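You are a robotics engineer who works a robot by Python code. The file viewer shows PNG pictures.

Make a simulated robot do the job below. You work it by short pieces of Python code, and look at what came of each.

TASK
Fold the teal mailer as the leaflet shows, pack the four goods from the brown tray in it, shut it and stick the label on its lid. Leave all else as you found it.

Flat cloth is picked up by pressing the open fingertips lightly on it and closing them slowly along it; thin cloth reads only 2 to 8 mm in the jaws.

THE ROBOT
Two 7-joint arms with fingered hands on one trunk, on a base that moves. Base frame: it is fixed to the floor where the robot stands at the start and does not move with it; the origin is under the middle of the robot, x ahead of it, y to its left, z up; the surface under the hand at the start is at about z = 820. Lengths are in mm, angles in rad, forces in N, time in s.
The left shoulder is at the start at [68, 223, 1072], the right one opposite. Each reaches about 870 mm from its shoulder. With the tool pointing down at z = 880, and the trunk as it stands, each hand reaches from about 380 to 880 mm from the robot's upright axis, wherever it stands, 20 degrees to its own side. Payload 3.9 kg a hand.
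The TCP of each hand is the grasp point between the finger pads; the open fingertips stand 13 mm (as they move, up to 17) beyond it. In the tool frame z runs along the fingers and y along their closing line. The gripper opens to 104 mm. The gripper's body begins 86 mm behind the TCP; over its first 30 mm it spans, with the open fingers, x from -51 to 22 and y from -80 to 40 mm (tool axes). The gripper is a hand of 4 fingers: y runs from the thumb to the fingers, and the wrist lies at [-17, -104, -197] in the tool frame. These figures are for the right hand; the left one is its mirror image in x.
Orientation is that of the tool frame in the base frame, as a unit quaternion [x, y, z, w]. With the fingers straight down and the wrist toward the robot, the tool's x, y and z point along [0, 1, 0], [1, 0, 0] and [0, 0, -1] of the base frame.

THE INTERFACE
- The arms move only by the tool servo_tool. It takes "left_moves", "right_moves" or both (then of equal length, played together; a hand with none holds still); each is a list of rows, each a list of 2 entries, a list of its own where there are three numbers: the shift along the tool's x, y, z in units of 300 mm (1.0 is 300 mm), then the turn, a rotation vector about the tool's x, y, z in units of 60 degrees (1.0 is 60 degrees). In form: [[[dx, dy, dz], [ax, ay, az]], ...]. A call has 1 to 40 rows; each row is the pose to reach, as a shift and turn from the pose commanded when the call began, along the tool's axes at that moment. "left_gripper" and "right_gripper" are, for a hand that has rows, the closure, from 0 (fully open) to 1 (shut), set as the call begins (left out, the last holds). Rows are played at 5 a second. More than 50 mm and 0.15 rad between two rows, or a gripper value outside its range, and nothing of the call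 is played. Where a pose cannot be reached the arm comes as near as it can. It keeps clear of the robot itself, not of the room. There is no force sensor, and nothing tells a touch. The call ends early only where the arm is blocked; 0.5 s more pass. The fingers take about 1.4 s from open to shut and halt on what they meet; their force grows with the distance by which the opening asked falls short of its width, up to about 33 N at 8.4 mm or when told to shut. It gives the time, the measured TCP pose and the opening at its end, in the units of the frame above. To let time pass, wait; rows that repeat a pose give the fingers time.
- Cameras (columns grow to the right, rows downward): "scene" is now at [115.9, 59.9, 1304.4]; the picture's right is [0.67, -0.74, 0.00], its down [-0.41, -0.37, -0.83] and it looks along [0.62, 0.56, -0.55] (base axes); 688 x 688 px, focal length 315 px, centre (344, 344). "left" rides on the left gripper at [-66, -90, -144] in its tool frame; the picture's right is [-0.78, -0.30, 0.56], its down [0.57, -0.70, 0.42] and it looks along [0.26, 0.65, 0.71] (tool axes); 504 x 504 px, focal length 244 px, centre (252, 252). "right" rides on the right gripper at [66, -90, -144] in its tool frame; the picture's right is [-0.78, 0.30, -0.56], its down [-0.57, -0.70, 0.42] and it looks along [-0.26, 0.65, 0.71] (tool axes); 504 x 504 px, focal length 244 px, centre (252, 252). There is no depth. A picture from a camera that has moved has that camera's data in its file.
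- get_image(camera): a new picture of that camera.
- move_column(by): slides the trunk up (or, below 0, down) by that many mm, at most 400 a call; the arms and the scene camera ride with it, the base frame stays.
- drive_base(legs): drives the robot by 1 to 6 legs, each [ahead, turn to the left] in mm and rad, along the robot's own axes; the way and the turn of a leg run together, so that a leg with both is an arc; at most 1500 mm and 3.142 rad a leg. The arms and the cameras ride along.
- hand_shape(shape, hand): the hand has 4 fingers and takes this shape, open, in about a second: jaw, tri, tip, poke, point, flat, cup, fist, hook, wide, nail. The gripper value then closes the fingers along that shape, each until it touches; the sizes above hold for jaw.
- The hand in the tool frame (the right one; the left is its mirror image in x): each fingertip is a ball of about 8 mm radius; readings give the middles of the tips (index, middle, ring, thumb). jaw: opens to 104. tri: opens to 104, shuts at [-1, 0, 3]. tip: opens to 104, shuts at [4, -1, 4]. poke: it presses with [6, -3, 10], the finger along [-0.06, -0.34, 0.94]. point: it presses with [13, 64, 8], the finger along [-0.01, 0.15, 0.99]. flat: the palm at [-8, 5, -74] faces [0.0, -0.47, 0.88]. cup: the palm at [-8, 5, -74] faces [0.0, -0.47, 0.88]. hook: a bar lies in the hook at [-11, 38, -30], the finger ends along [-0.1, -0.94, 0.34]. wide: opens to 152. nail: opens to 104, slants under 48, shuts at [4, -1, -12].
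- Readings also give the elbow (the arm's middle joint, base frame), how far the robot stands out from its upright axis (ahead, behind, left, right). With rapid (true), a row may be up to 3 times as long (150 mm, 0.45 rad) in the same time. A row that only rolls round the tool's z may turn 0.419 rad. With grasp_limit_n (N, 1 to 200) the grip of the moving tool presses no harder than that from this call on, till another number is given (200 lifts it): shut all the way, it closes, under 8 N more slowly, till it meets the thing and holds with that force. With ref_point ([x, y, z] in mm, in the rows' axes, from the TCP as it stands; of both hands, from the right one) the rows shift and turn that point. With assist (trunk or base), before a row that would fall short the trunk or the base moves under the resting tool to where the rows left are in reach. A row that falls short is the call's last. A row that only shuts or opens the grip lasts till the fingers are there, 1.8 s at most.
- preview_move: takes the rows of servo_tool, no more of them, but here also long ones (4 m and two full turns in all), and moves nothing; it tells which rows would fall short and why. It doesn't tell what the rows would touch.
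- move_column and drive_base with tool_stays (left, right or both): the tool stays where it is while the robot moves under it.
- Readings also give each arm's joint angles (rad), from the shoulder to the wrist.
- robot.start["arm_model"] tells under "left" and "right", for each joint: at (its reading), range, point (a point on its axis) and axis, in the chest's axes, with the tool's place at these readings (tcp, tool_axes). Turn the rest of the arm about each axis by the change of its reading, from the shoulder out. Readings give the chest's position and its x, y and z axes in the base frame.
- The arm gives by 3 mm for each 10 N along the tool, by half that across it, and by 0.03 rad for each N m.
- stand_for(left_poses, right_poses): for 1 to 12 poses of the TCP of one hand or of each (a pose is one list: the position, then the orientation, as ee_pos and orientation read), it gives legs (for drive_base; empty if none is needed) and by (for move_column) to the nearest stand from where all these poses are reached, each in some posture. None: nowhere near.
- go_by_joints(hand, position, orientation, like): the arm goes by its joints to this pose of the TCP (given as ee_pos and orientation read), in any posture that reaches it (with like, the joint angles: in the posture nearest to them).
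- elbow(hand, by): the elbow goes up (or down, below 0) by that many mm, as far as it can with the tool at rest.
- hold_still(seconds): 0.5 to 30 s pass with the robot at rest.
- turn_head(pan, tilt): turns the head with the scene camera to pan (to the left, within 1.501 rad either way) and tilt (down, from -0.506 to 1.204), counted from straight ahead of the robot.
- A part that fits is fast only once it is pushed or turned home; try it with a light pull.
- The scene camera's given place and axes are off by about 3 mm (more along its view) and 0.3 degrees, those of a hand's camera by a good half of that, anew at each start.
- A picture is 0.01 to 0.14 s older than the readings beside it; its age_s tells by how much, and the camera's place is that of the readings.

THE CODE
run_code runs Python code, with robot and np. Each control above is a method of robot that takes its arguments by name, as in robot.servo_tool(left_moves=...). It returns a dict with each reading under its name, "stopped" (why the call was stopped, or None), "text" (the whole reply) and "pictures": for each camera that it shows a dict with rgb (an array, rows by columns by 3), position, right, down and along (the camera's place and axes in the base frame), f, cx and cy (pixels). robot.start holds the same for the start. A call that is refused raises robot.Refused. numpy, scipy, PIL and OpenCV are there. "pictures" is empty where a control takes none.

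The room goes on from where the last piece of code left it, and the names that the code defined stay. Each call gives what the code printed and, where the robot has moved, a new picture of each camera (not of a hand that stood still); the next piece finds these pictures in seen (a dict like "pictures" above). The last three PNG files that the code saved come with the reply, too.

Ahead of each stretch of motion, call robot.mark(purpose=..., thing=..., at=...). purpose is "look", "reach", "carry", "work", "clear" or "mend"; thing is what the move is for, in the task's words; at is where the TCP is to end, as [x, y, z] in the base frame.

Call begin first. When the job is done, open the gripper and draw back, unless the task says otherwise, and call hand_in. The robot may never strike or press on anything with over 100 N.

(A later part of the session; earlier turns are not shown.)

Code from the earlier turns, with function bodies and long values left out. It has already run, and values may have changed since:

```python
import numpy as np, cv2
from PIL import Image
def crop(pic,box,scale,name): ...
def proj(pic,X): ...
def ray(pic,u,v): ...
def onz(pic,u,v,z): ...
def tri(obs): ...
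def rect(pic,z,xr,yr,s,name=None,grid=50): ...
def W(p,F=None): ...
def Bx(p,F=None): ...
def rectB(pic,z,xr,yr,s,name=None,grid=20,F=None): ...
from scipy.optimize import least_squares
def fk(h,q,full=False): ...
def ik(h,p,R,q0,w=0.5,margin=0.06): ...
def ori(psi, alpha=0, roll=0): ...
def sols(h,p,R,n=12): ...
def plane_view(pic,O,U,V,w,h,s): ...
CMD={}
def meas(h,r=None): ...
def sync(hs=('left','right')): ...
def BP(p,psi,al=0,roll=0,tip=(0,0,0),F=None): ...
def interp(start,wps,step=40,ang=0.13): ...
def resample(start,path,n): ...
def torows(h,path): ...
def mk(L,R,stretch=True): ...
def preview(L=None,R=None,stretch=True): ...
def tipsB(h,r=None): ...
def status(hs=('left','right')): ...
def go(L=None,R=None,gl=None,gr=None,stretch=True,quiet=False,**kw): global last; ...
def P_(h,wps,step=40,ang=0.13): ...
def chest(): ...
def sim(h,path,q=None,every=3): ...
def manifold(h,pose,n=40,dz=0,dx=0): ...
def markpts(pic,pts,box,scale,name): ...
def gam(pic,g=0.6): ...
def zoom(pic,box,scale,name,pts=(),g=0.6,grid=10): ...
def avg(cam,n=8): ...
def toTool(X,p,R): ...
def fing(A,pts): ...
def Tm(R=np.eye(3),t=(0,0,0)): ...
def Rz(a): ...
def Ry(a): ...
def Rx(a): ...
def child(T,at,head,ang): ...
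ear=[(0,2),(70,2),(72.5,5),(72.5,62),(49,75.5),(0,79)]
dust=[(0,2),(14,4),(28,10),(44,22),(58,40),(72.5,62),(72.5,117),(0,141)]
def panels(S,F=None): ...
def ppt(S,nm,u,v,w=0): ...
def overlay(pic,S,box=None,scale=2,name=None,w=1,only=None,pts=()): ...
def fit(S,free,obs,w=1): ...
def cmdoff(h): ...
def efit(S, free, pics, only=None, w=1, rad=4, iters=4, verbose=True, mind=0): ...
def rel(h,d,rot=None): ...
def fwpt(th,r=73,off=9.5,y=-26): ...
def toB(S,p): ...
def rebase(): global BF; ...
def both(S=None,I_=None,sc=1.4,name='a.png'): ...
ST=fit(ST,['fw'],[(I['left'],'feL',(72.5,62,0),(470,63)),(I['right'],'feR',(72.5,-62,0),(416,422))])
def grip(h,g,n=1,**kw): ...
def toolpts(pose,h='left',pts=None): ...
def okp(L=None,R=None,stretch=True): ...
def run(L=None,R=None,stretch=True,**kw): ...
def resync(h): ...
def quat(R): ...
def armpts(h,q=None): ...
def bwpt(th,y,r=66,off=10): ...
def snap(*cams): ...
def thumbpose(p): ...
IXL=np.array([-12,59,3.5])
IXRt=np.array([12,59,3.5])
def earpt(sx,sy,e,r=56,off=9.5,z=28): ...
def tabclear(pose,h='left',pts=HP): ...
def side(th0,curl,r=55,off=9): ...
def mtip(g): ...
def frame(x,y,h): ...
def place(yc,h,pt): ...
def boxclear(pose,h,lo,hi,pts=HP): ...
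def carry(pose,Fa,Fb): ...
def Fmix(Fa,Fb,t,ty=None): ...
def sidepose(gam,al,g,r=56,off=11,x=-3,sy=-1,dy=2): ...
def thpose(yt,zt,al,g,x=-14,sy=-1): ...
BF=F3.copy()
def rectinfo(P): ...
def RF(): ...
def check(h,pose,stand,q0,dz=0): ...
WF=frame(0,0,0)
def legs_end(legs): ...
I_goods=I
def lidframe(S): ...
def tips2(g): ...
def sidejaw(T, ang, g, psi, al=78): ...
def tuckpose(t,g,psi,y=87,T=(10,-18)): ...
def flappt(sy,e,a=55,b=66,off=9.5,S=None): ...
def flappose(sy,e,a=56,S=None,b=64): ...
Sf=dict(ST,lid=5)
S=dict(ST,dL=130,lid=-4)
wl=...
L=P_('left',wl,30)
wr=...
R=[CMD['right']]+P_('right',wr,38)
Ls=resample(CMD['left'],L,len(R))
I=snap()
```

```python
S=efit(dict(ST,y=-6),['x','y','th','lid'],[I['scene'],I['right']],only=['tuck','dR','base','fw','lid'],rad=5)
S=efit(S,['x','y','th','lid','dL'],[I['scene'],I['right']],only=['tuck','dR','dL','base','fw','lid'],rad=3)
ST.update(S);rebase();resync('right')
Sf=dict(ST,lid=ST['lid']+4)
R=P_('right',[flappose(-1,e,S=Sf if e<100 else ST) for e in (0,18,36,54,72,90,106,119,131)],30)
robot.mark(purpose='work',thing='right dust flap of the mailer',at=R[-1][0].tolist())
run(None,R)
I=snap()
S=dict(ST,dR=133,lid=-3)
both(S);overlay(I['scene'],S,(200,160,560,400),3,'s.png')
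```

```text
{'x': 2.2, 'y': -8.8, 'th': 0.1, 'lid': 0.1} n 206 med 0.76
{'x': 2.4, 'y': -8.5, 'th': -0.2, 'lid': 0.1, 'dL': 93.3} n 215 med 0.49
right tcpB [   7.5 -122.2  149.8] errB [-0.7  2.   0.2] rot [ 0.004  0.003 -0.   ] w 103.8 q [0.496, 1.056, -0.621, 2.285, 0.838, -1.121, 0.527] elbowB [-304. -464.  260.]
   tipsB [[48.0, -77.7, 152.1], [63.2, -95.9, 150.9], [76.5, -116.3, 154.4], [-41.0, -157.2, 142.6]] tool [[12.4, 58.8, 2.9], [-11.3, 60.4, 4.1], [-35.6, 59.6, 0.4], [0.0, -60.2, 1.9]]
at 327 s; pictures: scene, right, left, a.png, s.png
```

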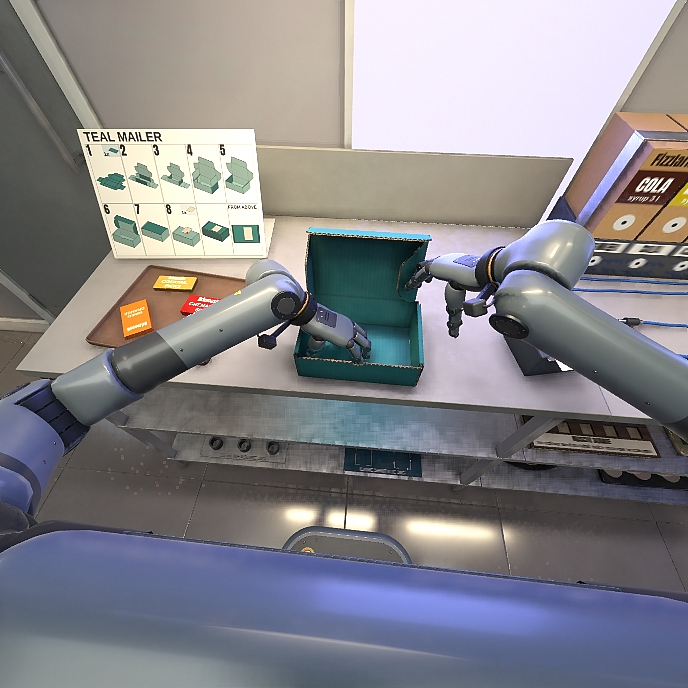

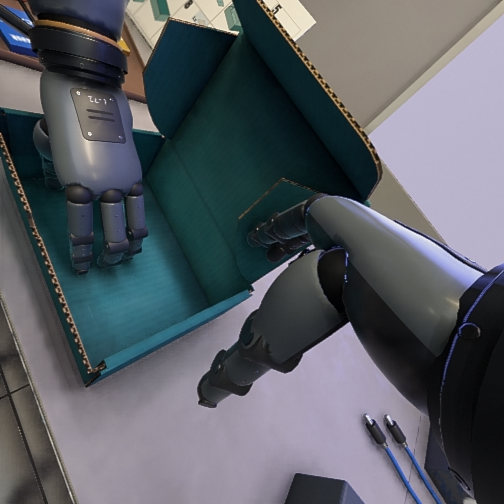

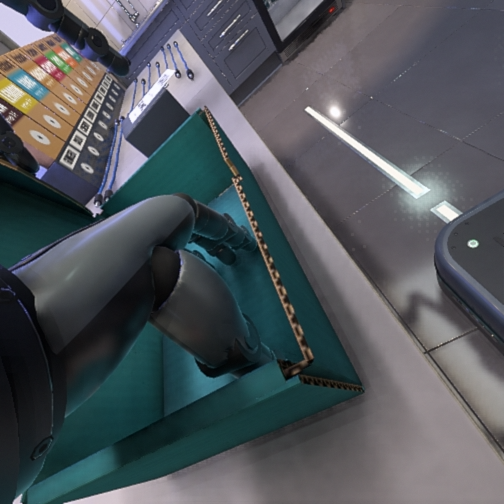

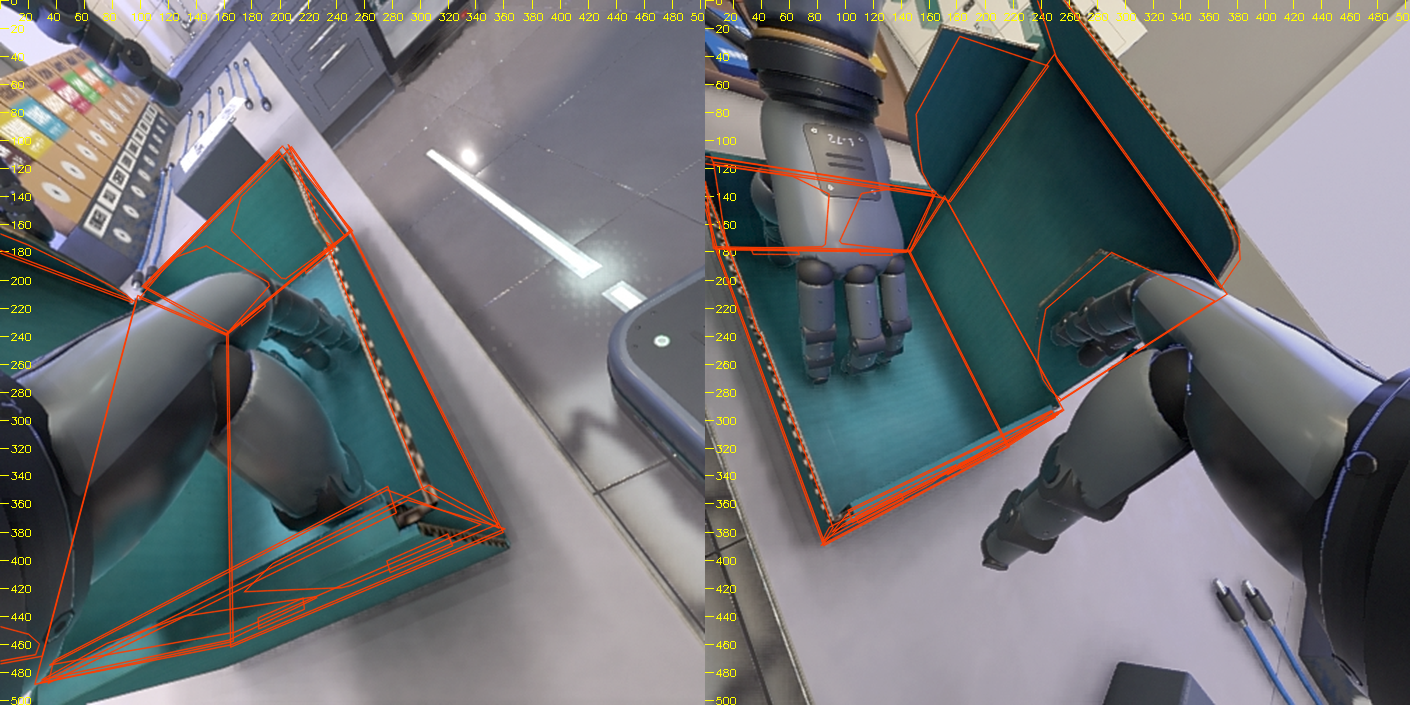

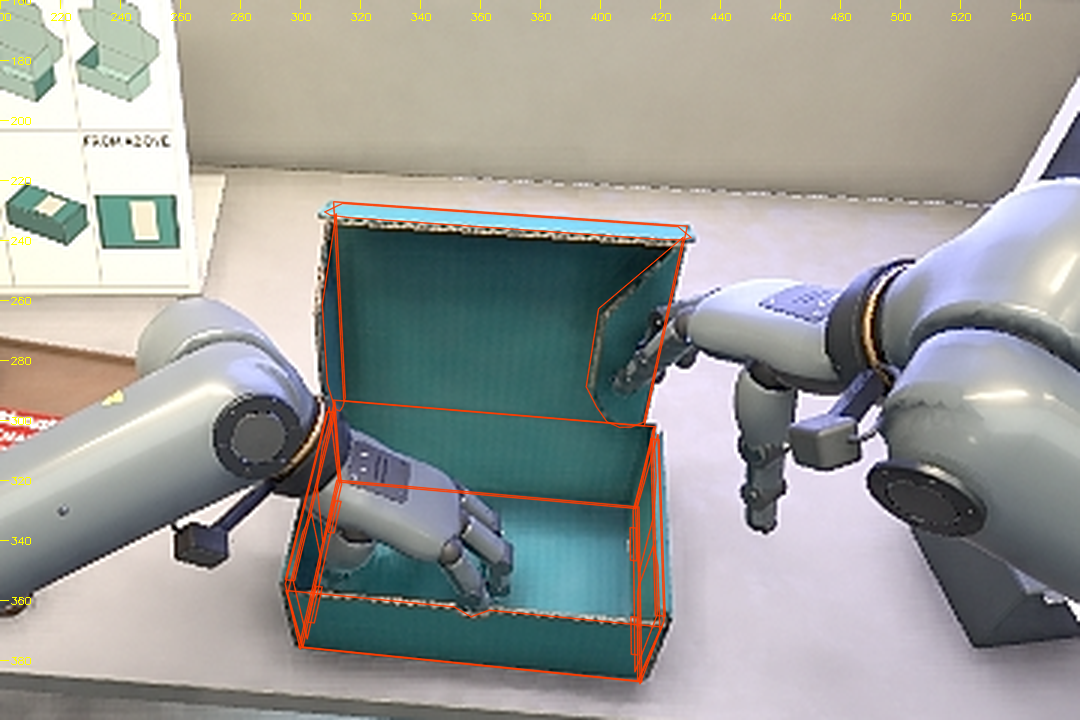

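```python
zoom(I_goods['scene'],(105,260,255,370),7.5,'z.png',g=0.9)
zoom(I_goods['left'],(195,320,425,504),5,'z2.png',g=0.9)
zoom(I_goods['right'],(228,100,328,205),9,'z3.png',g=0.7)
```

```text
at 327 s; pictures: z.png, z2.png, z3.png
```

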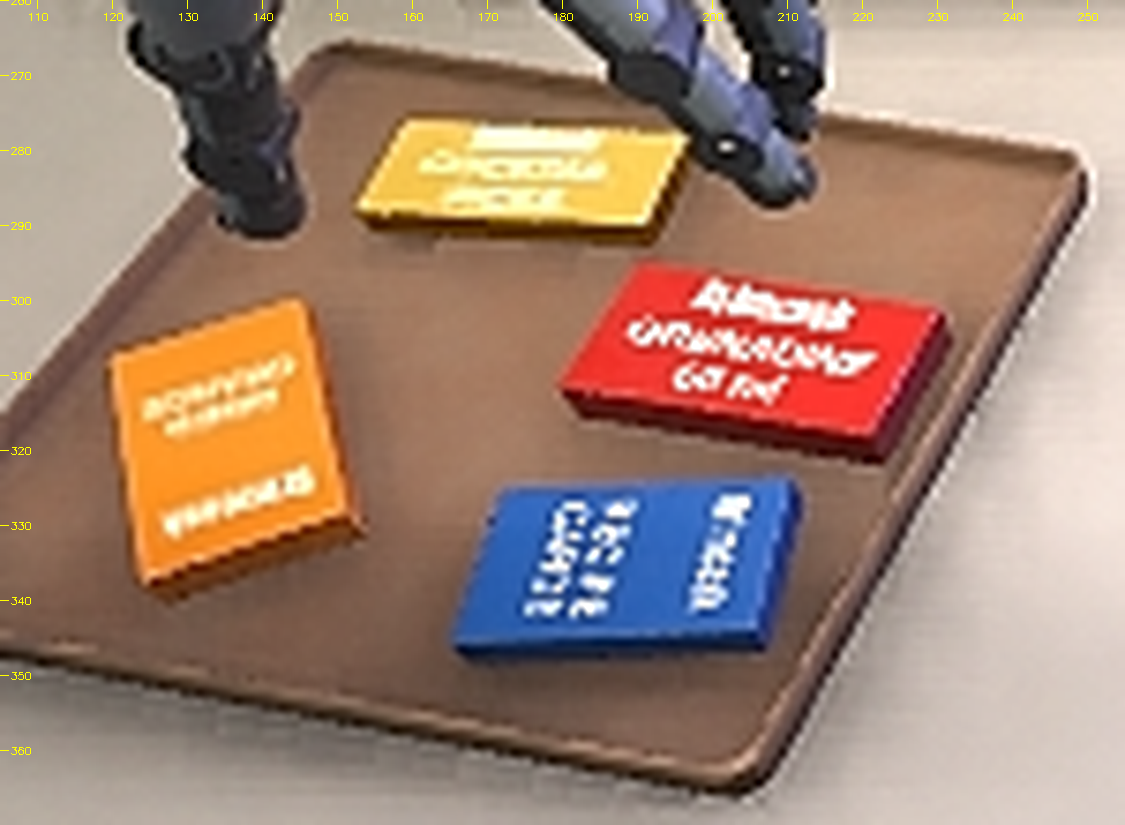

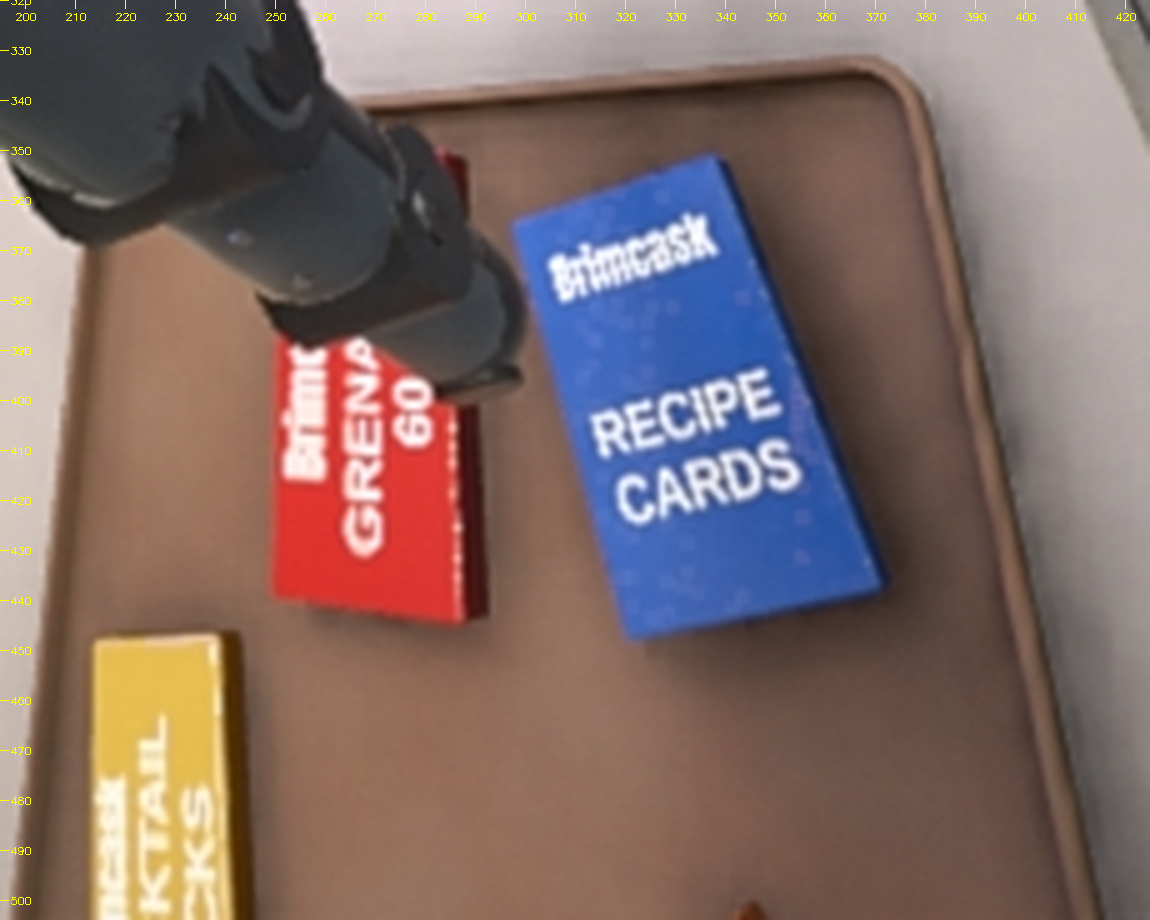

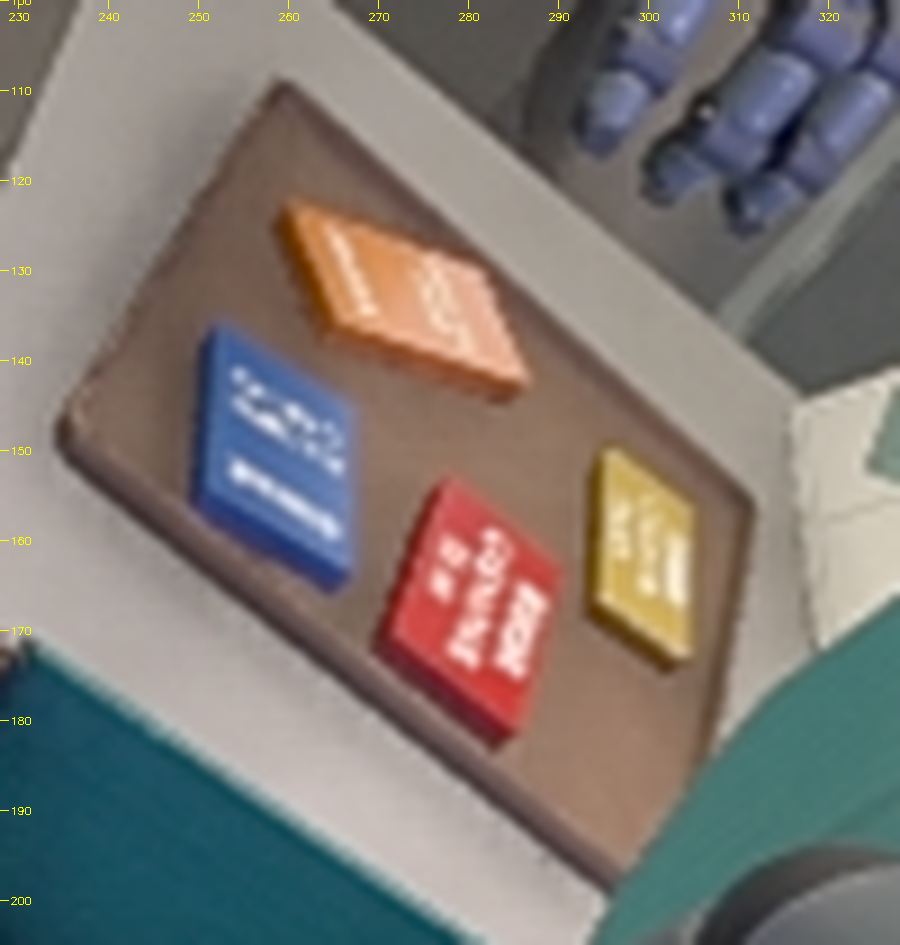

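```python
sc,lf,rt=I_goods['scene'],I_goods['left'],I_goods['right']
GO={'blue':([645,827,10,60,88,838],[(sc,1,1,1,171.8,325.2),(sc,1,-1,1,210.5,323.5),(sc,-1,-1,1,206.3,343.8),(sc,-1,1,1,165.5,345.2),(sc,-1,1,0,166,348),(sc,-1,-1,0,207.5,346.7),(lf,1,-1,1,297.4,364.4),(lf,-1,-1,1,337.5,351),(lf,-1,1,1,370.5,438),(lf,1,1,1,320.2,447.6),(rt,-1,1,1,251.5,136),(rt,1,1,1,267.3,144.5),(rt,1,-1,1,266.8,163),(rt,-1,-1,1,251,154.5)]),
'red':([732,814,-10,52,100,843],[(sc,1,1,1,190.5,294.8),(sc,1,-1,1,230.5,301.3),(sc,-1,-1,1,221.5,317.6),(sc,-1,1,1,179.7,311.7),(sc,-1,-1,0,223,321.7),(sc,-1,1,0,182,315.3),(lf,1,1,1,249.4,439.4),(lf,-1,1,1,287,444.8),(lf,-1,1,0,292.2,443),(rt,-1,1,1,278,153),(rt,1,1,1,290.5,163),(rt,1,-1,1,285.3,180.7),(rt,-1,-1,1,271.7,169.5)]),
'yellow':([808,911,-1,42,102,838],[(sc,1,1,1,159,275.7),(sc,1,-1,1,196.5,277.5),(sc,-1,-1,1,191,290),(sc,-1,1,1,152.3,288),(sc,-1,-1,0,192,292.7),(lf,1,-1,1,213.6,447.6),(lf,-1,-1,1,238.5,446.5),(lf,-1,-1,0,242.8,446.3),(rt,-1,1,1,295.5,149.7),(rt,1,1,1,305,156),(rt,1,-1,1,304.7,172.7),(rt,-1,-1,1,294.5,166.5)]),
'orange':([694,968,-74.5,58,112,838],[(sc,-1,1,1,119.5,307.3),(sc,1,1,1,145,299.7),(sc,1,-1,1,151.5,327.7),(sc,-1,-1,1,123.7,336.7),(sc,1,-1,0,153.7,331),(sc,-1,-1,0,126.5,340),(rt,-1,-1,1,260.3,122.3),(rt,-1,1,1,281,129.7),(rt,1,1,1,287,142.3),(rt,1,-1,1,265.7,135)])}
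def gcorner(x,ss,sl,top):
    h=np.radians(x[2]);s=np.array([np.cos(h),np.sin(h)]);l=np.array([-s[1],s[0]])
    return np.r_[x[:2]+ss*x[3]/2*s+sl*x[4]/2*l,x[5] if top else x[6]]
GD={}
for k,(x0,obs) in GO.items():
    s=least_squares(lambda x:np.concatenate([proj(o[0],gcorner(x,*o[1:4]))-o[4:6] for o in obs]),x0+[824.])
    GD[k]=s.x;print(k,s.x.round(1),'thick',(s.x[5]-s.x[6]).round(1),'rms',np.sqrt((s.fun**2).mean()).round(2))
print(tri([(sc,206,363.5),(lf,375,335),(rt,235.5,147)]))
```

```text
blue [648.2 841.1   2.8  57.   88.4 834.2 824.3] thick 9.9 rms 0.5
red [729.2 822.2 -11.5  53.5 106.3 839.  824.5] thick 14.5 rms 0.42
yellow [813.2 923.2  -4.   43.8  99.3 835.3 825.8] thick 9.5 rms 0.34
orange [695.8 978.3 -62.6  58.   99.3 837.2 825.7] thick 11.5 rms 0.26
(array([573.32231873, 787.38528087, 829.65435067]), [array([-1.9,  0. ]), array([-0.6, -1.9]), array([-0. ,  0.9])])
at 327 s; pictures: none, as the robot has not moved
```

```python
def gpose(k,z,dy=0,dx=0):
    x=GD[k];return BP((x[0],x[1],z-820),x[2],0.5,tip=(3+dy,dx,0),F=WF)
def gclos(k,m=14): return 1-(GD[k][3]+m)/104
resync('left')
wr=[flappose(-1,134),flappose(-1,112),BP((15,-125,152),46,4,tip=IXRt),BP((-20,-190,165),60,4,tip=IXRt)]
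R=P_('right',wr,30)
wl=[BP((-37,47,60),-88,0),BP((-40,55,112),-84,0),BP((-55,180,135),-50,0),BP((-35,320,110),-10,0),gpose('blue',885)]
L=[CMD['left']]*3+P_('left',wl,42,0.145)
print(len(L),len(R));sim('left',L)
robot.mark(purpose='reach',thing='blue recipe cards carton',at=L[-1][0].tolist())
run(L,R,stretch=False,gl=gclos('blue'))
ST.update(dR=90)
I=snap()
def gover(pic,name,box=None,sc=2):
    box=box or (0,0,pic['rgb'].shape[1],pic['rgb'].shape[0]);im=zoom(pic,box,sc,None,(),0.8,20)
    for k,x in GD.items():
        P=np.array([gcorner(x,a,b,1) for a,b in((1,1),(1,-1),(-1,-1),(-1,1))])
        if ((P-pic['position'])@pic['along']).min()<20: continue
        cv2.polylines(im,[((proj(pic,P)-box[:2])*sc*16).astype(np.int32)],True,(0,255,0),1,cv2.LINE_AA,4)
    Image.fromarray(im).save(name)
gover(I['left'],'z.png');overlay(I['scene'],ST,(100,160,500,420),2.7,'s.png')
```

```text
20 8
0 e 0.0 [ 0.52  0.78 -0.76  1.94  1.31 -1.14 -0.66] elb [-298.  387.  205.] wr [-29. 159. 204.]
3 e 0.0 [ 0.55  0.8  -0.74  1.97  1.33 -1.18 -0.61] elb [-290.  389.  213.] wr [-26. 155. 231.]
6 e 0.0 [ 0.61  0.86 -0.64  2.1   1.4  -1.28 -0.44] elb [-281.  402.  237.] wr [-34. 161. 309.]
9 e 0.0 [ 0.37  1.06 -0.44  2.28  1.3  -1.19 -0.17] elb [-347.  450.  251.] wr [-80. 231. 322.]
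12 e 0.0 [ 0.09  1.18 -0.2   2.36  1.16 -1.13  0.09] elb [-412.  474.  265.] wr [-117.  290.  327.]
15 e 0.0 [-0.12  1.15 -0.05  2.31  0.93 -1.12  0.37] elb [-454.  474.  258.] wr [-133.  340.  312.]
18 e 0.0 [-0.13  1.07 -0.08  2.16  0.68 -1.12  0.61] elb [-459.  462.  235.] wr [-121.  375.  276.]
19 e 0.0 [-0.1   1.03 -0.11  2.08  0.61 -1.12  0.68] elb [-454.  456.  225.] wr [-112.  384.  261.]
left tcpB [ -0.7 384.4  68.1] errB [ 4.4 -0.5  3.1] rot [ 0.009  0.013 -0.006] w 72.5 q [-0.079, 1.108, -0.161, 2.077, 0.632, -1.096, 0.73] elbowB [-446.  468.  244.]
   tipsB [[42.4, 381.2, 63.9], [39.8, 402.1, 64.1], [36.0, 423.9, 67.1], [-44.7, 377.4, 64.7]] tool [[-9.9, 42.1, 4.0], [11.2, 42.8, 4.0], [33.3, 42.4, 1.3], [0.0, -44.6, 3.5]]
right tcpB [ -39.3 -245.5  164.2] errB [-0.2  1.7 -0.2] rot [ 0.006  0.009 -0.001] w 102.0 q [0.12, 1.461, -0.122, 2.244, 1.74, -0.958, -0.382] elbowB [-398. -524.  349.]
   tipsB [[-20.6, -188.4, 165.6], [0.8, -198.8, 164.2], [21.3, -211.9, 167.6], [-69.4, -297.4, 158.1]] tool [[12.4, 58.8, 2.9], [-11.3, 60.4, 4.1], [-35.6, 59.6, 0.4], [0.0, -60.2, 1.9]]
at 332 s; pictures: scene, right, left, z.png, s.png
```

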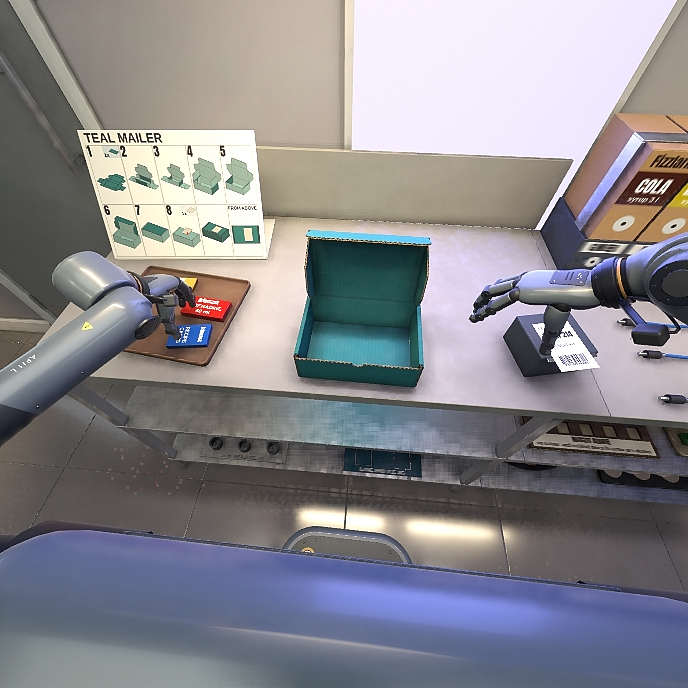

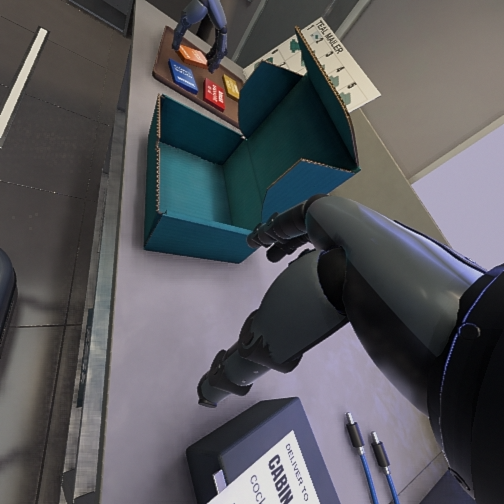

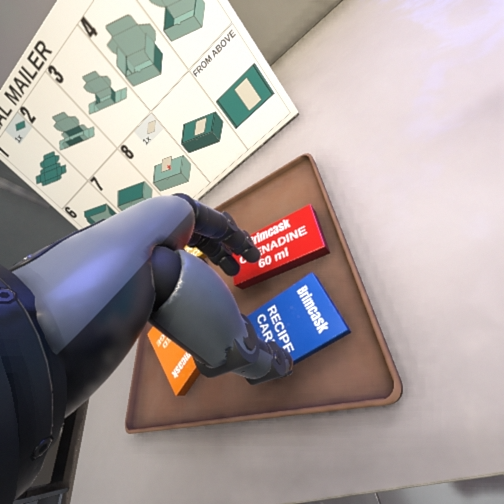

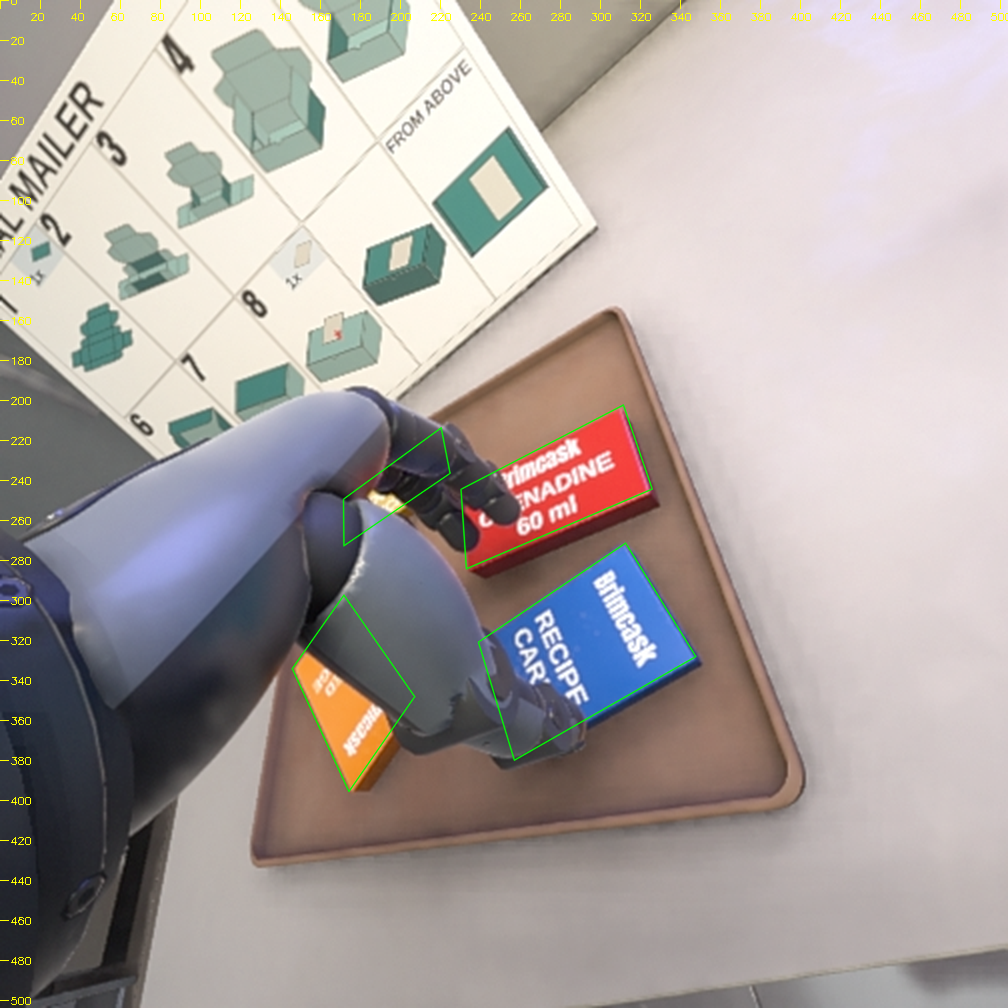

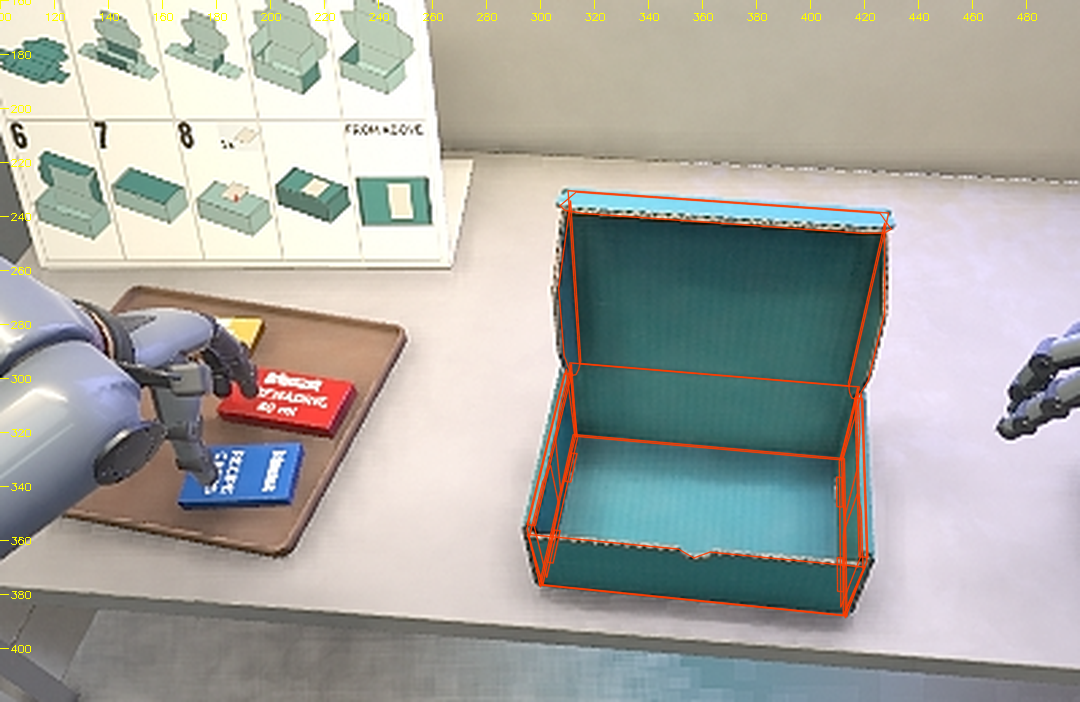

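```python
I_leaf=I
sync(('left',))
L=P_('left',[gpose('blue',850,dx=1.5),gpose('blue',836.5,dx=1.5)],20)
robot.mark(purpose='reach',thing='blue recipe cards carton',at=L[-1][0].tolist())
run(L,None)
grip('left',1.0,grasp_limit_n=14)
I=snap('left','right')
Image.fromarray(np.hstack([zoom(I['left'],(150,170,420,440),2.6,None,g=0.8),zoom(I['right'],(140,10,275,145),5.2,None,g=0.7)])).save('z.png')
```

```text
left tcpB [ -6.5 384.7  16.3] errB [ 0.1  0.1 -0.2] rot [-0.005 -0.003 -0.   ] w 72.4 q [-0.119, 1.049, -0.23, 2.011, 0.529, -0.981, 0.75] elbowB [-458.  459.  227.]
   tipsB [[36.7, 381.7, 12.8], [34.0, 402.7, 12.7], [30.0, 424.4, 15.3], [-51.3, 376.4, 12.3]] tool [[-9.9, 42.1, 4.0], [11.2, 42.8, 4.0], [33.3, 42.4, 1.3], [-0.9, -45.6, 3.5]]
left tcpB [ -6.8 384.3  16.4] errB [-0.3 -0.4 -0.1] rot [-0.004 -0.002 -0.   ] w 59.7 q [-0.117, 1.051, -0.23, 2.009, 0.531, -0.984, 0.75] elbowB [-458.  459.  227.]
   tipsB [[30.1, 379.9, 12.7], [27.1, 401.2, 12.6], [23.8, 422.8, 15.3], [-47.1, 378.5, 13.0]] tool [[-10.2, 35.7, 4.1], [11.3, 36.2, 4.1], [33.1, 36.4, 1.3], [0.8, -40.7, 3.0]]
at 334 s; pictures: scene, left, z.png
```

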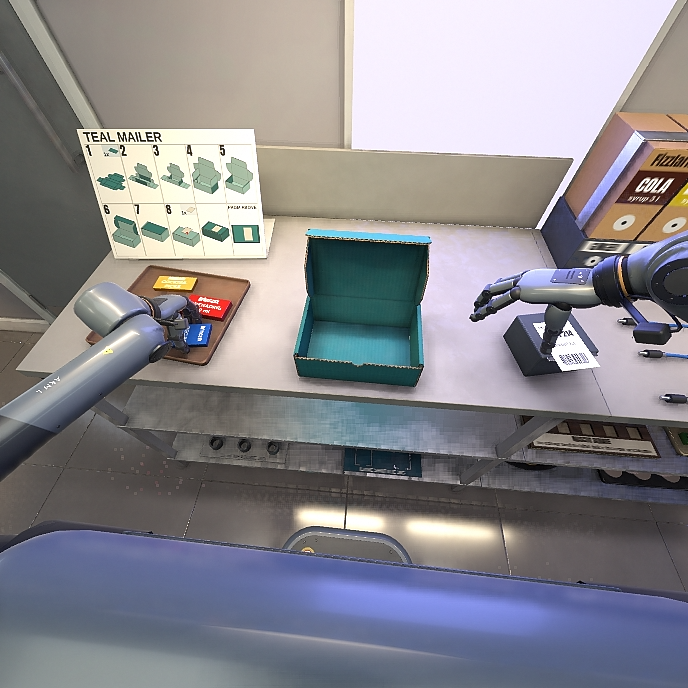

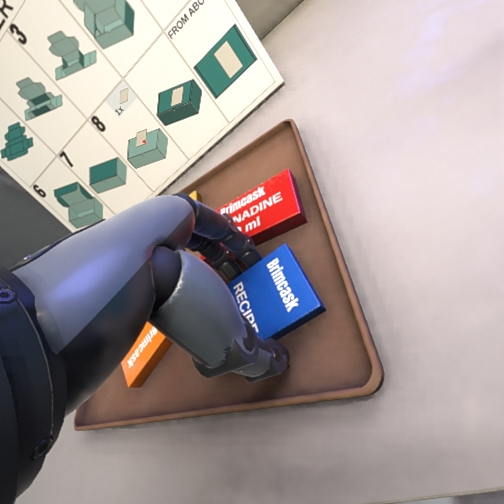

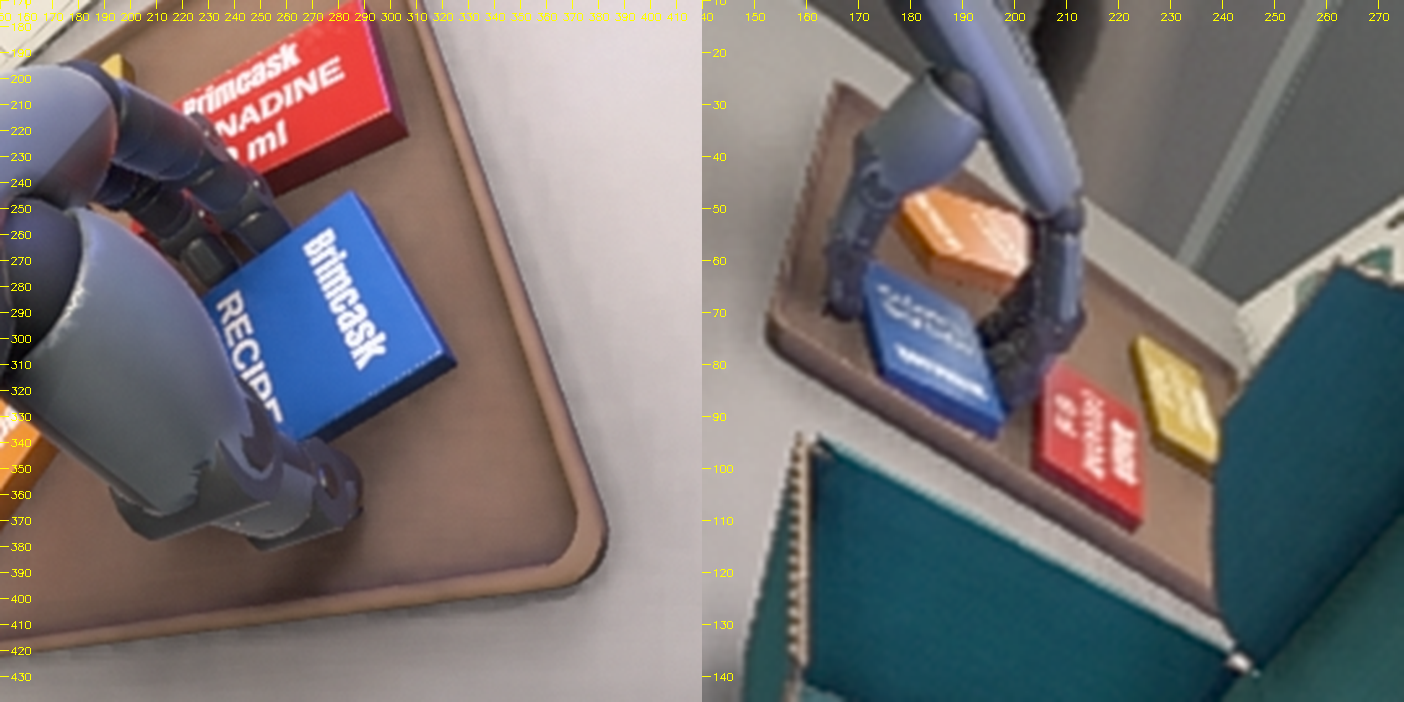

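```python
import inspect, time
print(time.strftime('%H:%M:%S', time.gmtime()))
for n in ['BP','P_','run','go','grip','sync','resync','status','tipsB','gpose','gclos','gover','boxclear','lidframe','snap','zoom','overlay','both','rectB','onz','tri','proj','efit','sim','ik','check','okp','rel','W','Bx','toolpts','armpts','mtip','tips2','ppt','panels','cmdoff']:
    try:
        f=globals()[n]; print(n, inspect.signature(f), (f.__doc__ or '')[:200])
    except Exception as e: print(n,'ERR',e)
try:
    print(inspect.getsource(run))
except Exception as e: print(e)
print(ST); print(BF); print(GD)
status()
snap()
from PIL import Image
Image.fromarray(I['scene']['rgb']).save('s.png'); Image.fromarray(I['left']['rgb']).save('l.png')
```

```text
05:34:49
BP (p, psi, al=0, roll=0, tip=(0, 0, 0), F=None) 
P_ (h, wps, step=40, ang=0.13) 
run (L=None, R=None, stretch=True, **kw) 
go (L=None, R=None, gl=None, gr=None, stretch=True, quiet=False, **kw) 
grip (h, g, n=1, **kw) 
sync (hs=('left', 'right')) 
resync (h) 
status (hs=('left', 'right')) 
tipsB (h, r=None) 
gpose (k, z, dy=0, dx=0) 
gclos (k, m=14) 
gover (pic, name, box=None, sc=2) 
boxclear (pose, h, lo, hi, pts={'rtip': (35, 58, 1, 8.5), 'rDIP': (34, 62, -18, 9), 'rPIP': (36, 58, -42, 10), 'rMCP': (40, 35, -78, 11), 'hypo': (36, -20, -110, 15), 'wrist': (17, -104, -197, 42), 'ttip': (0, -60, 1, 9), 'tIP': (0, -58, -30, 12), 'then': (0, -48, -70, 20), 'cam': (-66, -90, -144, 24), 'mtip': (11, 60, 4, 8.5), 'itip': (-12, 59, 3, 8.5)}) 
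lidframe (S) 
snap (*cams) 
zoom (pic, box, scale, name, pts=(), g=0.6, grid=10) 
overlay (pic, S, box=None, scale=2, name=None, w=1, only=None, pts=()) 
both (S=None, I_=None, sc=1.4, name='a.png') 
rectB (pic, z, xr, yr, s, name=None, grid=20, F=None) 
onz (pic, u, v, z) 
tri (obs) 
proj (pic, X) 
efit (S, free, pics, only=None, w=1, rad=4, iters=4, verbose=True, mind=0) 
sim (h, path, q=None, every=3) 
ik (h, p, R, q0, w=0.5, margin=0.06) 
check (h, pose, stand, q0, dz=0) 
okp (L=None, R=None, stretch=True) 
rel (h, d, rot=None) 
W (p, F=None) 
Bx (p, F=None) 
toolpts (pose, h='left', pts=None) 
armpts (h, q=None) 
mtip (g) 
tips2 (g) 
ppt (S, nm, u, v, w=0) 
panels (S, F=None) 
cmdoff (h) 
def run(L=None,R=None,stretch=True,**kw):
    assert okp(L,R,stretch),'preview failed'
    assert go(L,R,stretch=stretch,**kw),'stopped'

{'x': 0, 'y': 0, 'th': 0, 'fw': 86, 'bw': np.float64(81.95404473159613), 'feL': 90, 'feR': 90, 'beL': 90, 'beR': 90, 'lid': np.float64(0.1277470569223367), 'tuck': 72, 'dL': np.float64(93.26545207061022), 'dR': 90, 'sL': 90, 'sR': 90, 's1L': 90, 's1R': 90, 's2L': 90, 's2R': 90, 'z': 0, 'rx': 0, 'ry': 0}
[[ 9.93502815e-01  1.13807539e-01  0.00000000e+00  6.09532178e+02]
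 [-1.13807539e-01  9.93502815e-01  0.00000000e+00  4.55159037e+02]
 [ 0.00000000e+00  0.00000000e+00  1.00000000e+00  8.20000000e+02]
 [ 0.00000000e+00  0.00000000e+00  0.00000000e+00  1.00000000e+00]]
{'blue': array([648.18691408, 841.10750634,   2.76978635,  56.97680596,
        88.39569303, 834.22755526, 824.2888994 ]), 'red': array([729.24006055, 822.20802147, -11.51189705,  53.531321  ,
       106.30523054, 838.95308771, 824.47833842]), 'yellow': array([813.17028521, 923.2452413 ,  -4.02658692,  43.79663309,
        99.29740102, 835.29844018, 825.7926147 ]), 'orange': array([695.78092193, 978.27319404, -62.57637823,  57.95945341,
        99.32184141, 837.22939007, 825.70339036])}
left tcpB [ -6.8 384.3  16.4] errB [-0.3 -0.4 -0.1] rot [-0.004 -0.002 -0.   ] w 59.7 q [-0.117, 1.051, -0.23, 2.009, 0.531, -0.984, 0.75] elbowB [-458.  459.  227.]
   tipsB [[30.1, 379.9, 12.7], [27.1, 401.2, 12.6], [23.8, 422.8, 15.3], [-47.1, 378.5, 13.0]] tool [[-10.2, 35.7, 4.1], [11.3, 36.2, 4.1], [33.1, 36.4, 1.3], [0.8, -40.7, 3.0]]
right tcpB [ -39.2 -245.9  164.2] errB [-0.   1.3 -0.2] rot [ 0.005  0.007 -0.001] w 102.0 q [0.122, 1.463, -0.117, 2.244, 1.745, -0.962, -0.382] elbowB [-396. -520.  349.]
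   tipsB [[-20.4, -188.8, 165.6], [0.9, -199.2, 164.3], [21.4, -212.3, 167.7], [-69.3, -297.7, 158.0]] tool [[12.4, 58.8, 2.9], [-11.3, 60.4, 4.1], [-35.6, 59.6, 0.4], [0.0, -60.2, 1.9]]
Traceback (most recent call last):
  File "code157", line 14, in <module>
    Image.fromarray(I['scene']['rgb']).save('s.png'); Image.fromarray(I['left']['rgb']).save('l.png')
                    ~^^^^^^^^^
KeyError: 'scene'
at 334 s; pictures: none, as the robot has not moved
```

```python
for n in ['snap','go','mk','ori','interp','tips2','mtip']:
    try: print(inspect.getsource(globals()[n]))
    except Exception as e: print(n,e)
print(dust, ear)
snap('scene','left','right')
print(I.keys())
from PIL import Image
zoom(I['scene'],(0,0,688,688),1.5,'s.png',g=0.8,grid=0); gover(I['left'],'l.png');zoom(I['right'],(0,0,504,504),2,'r.png',g=0.8,grid=0)
```

```text
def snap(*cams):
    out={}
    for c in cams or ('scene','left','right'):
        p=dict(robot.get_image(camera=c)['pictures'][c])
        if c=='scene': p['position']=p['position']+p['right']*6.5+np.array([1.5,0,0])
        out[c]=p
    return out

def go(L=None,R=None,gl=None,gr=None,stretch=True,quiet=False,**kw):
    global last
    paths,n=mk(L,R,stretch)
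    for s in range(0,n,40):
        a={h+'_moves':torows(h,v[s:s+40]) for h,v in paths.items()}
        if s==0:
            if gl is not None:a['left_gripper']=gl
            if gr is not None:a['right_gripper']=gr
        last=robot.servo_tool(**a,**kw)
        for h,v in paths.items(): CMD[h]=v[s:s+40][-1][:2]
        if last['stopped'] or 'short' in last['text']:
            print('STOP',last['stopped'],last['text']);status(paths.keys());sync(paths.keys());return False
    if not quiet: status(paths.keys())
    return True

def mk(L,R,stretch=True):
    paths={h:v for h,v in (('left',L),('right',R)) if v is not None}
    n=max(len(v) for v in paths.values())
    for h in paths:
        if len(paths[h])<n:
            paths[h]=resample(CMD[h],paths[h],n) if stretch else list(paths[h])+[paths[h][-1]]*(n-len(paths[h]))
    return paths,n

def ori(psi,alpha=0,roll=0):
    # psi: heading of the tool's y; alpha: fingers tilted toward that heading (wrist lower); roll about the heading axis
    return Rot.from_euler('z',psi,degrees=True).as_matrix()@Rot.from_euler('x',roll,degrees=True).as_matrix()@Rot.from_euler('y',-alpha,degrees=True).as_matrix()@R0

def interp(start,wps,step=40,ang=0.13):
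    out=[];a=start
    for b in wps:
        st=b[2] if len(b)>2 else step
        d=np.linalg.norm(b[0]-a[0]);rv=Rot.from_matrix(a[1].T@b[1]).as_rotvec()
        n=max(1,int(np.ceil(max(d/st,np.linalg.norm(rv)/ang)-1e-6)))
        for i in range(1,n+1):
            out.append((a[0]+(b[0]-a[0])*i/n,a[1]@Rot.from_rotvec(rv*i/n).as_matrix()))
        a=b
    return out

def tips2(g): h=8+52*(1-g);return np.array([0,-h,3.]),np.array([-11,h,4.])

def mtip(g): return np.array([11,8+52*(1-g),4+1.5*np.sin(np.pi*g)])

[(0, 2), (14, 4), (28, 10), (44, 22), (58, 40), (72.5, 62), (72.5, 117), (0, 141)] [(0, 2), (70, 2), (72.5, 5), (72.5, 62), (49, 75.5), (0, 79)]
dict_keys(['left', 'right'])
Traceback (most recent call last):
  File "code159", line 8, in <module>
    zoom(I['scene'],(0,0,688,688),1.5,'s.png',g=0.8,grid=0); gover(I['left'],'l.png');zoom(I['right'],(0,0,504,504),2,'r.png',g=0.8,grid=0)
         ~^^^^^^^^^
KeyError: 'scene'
at 334 s; pictures: none, as the robot has not moved
```

```python
I=snap()
zoom(I['scene'],(0,0,688,688),1.5,'s.png',g=0.8,grid=0); gover(I['left'],'l.png');zoom(I['right'],(0,0,504,504),2,'r.png',g=0.8,grid=0)
```

```text
at 334 s; pictures: s.png, l.png, r.png
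```

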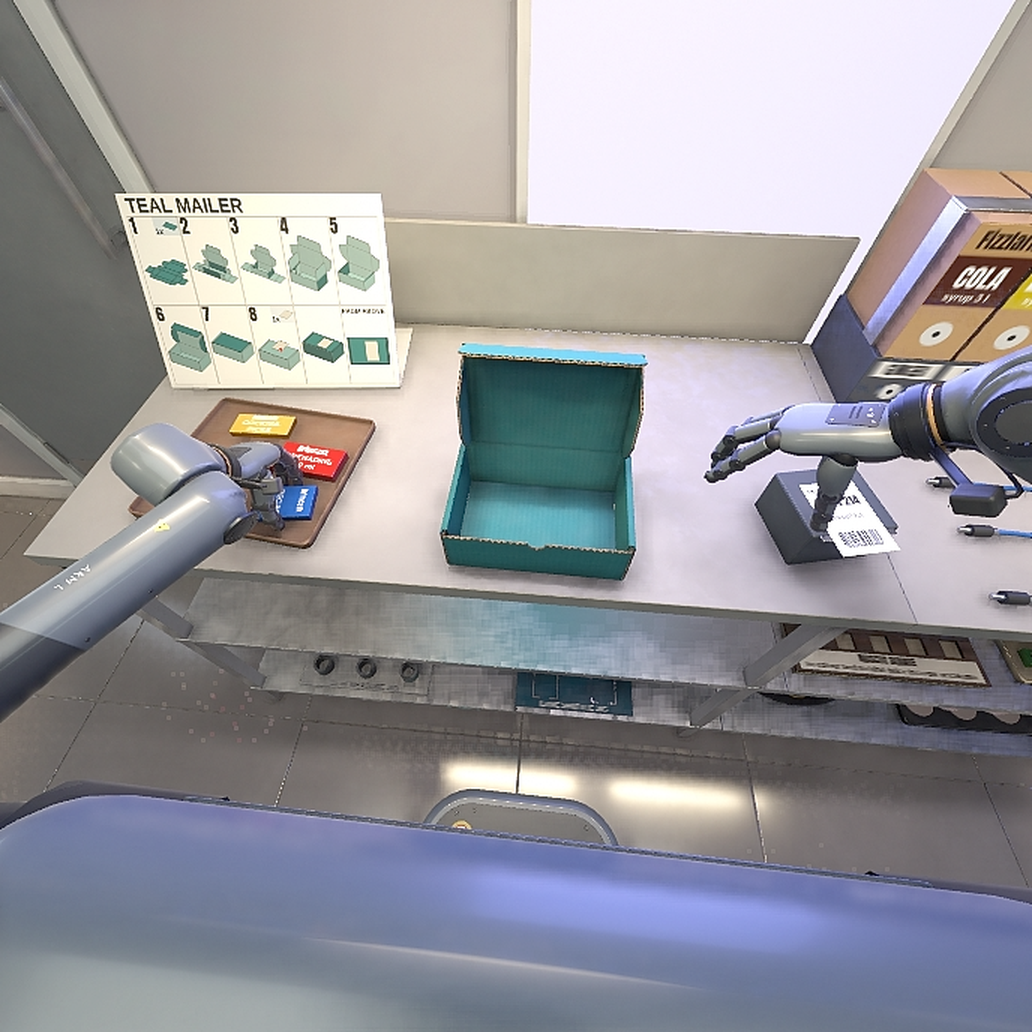

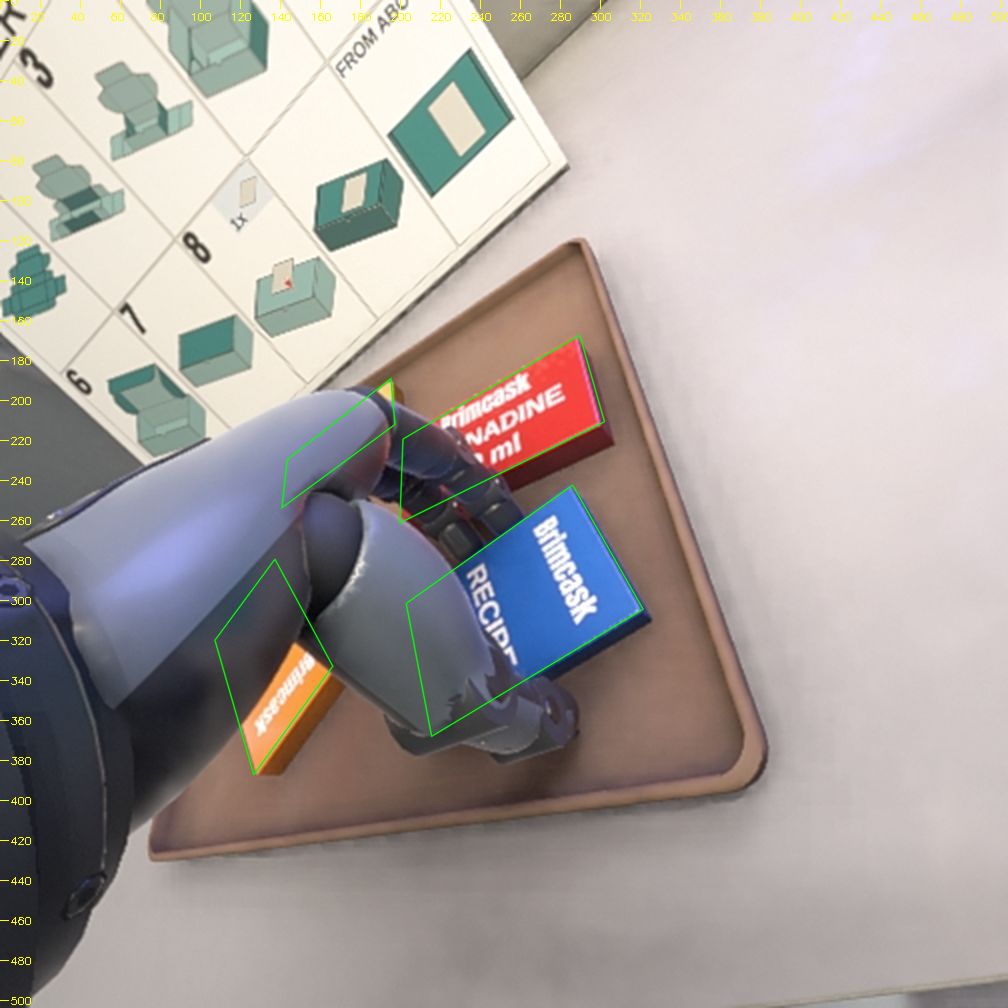

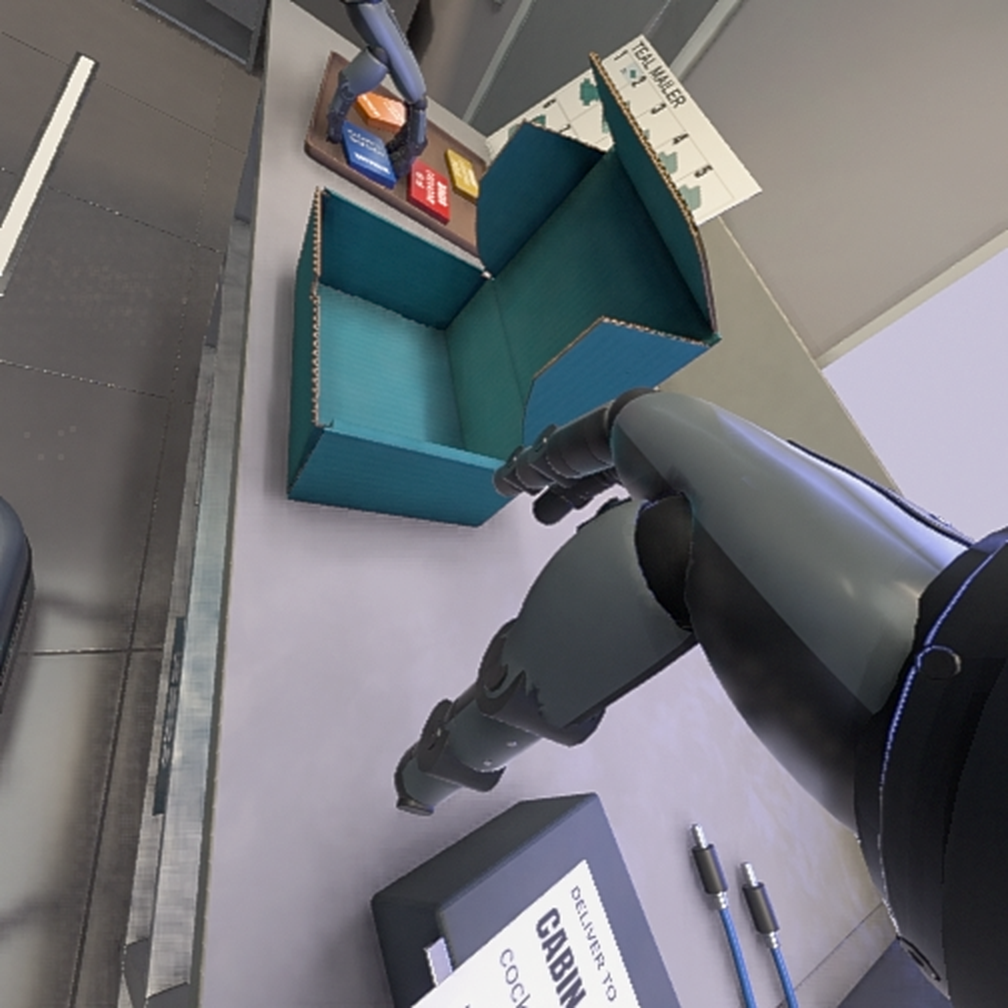

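```python
r=robot.get_image(camera='left');print({k:v for k,v in r.items() if k not in('pictures',)})
```

```text
{'stopped': None, 'text': 'taken', 'taken': ''}
at 334 s; pictures: none, as the robot has not moved
```

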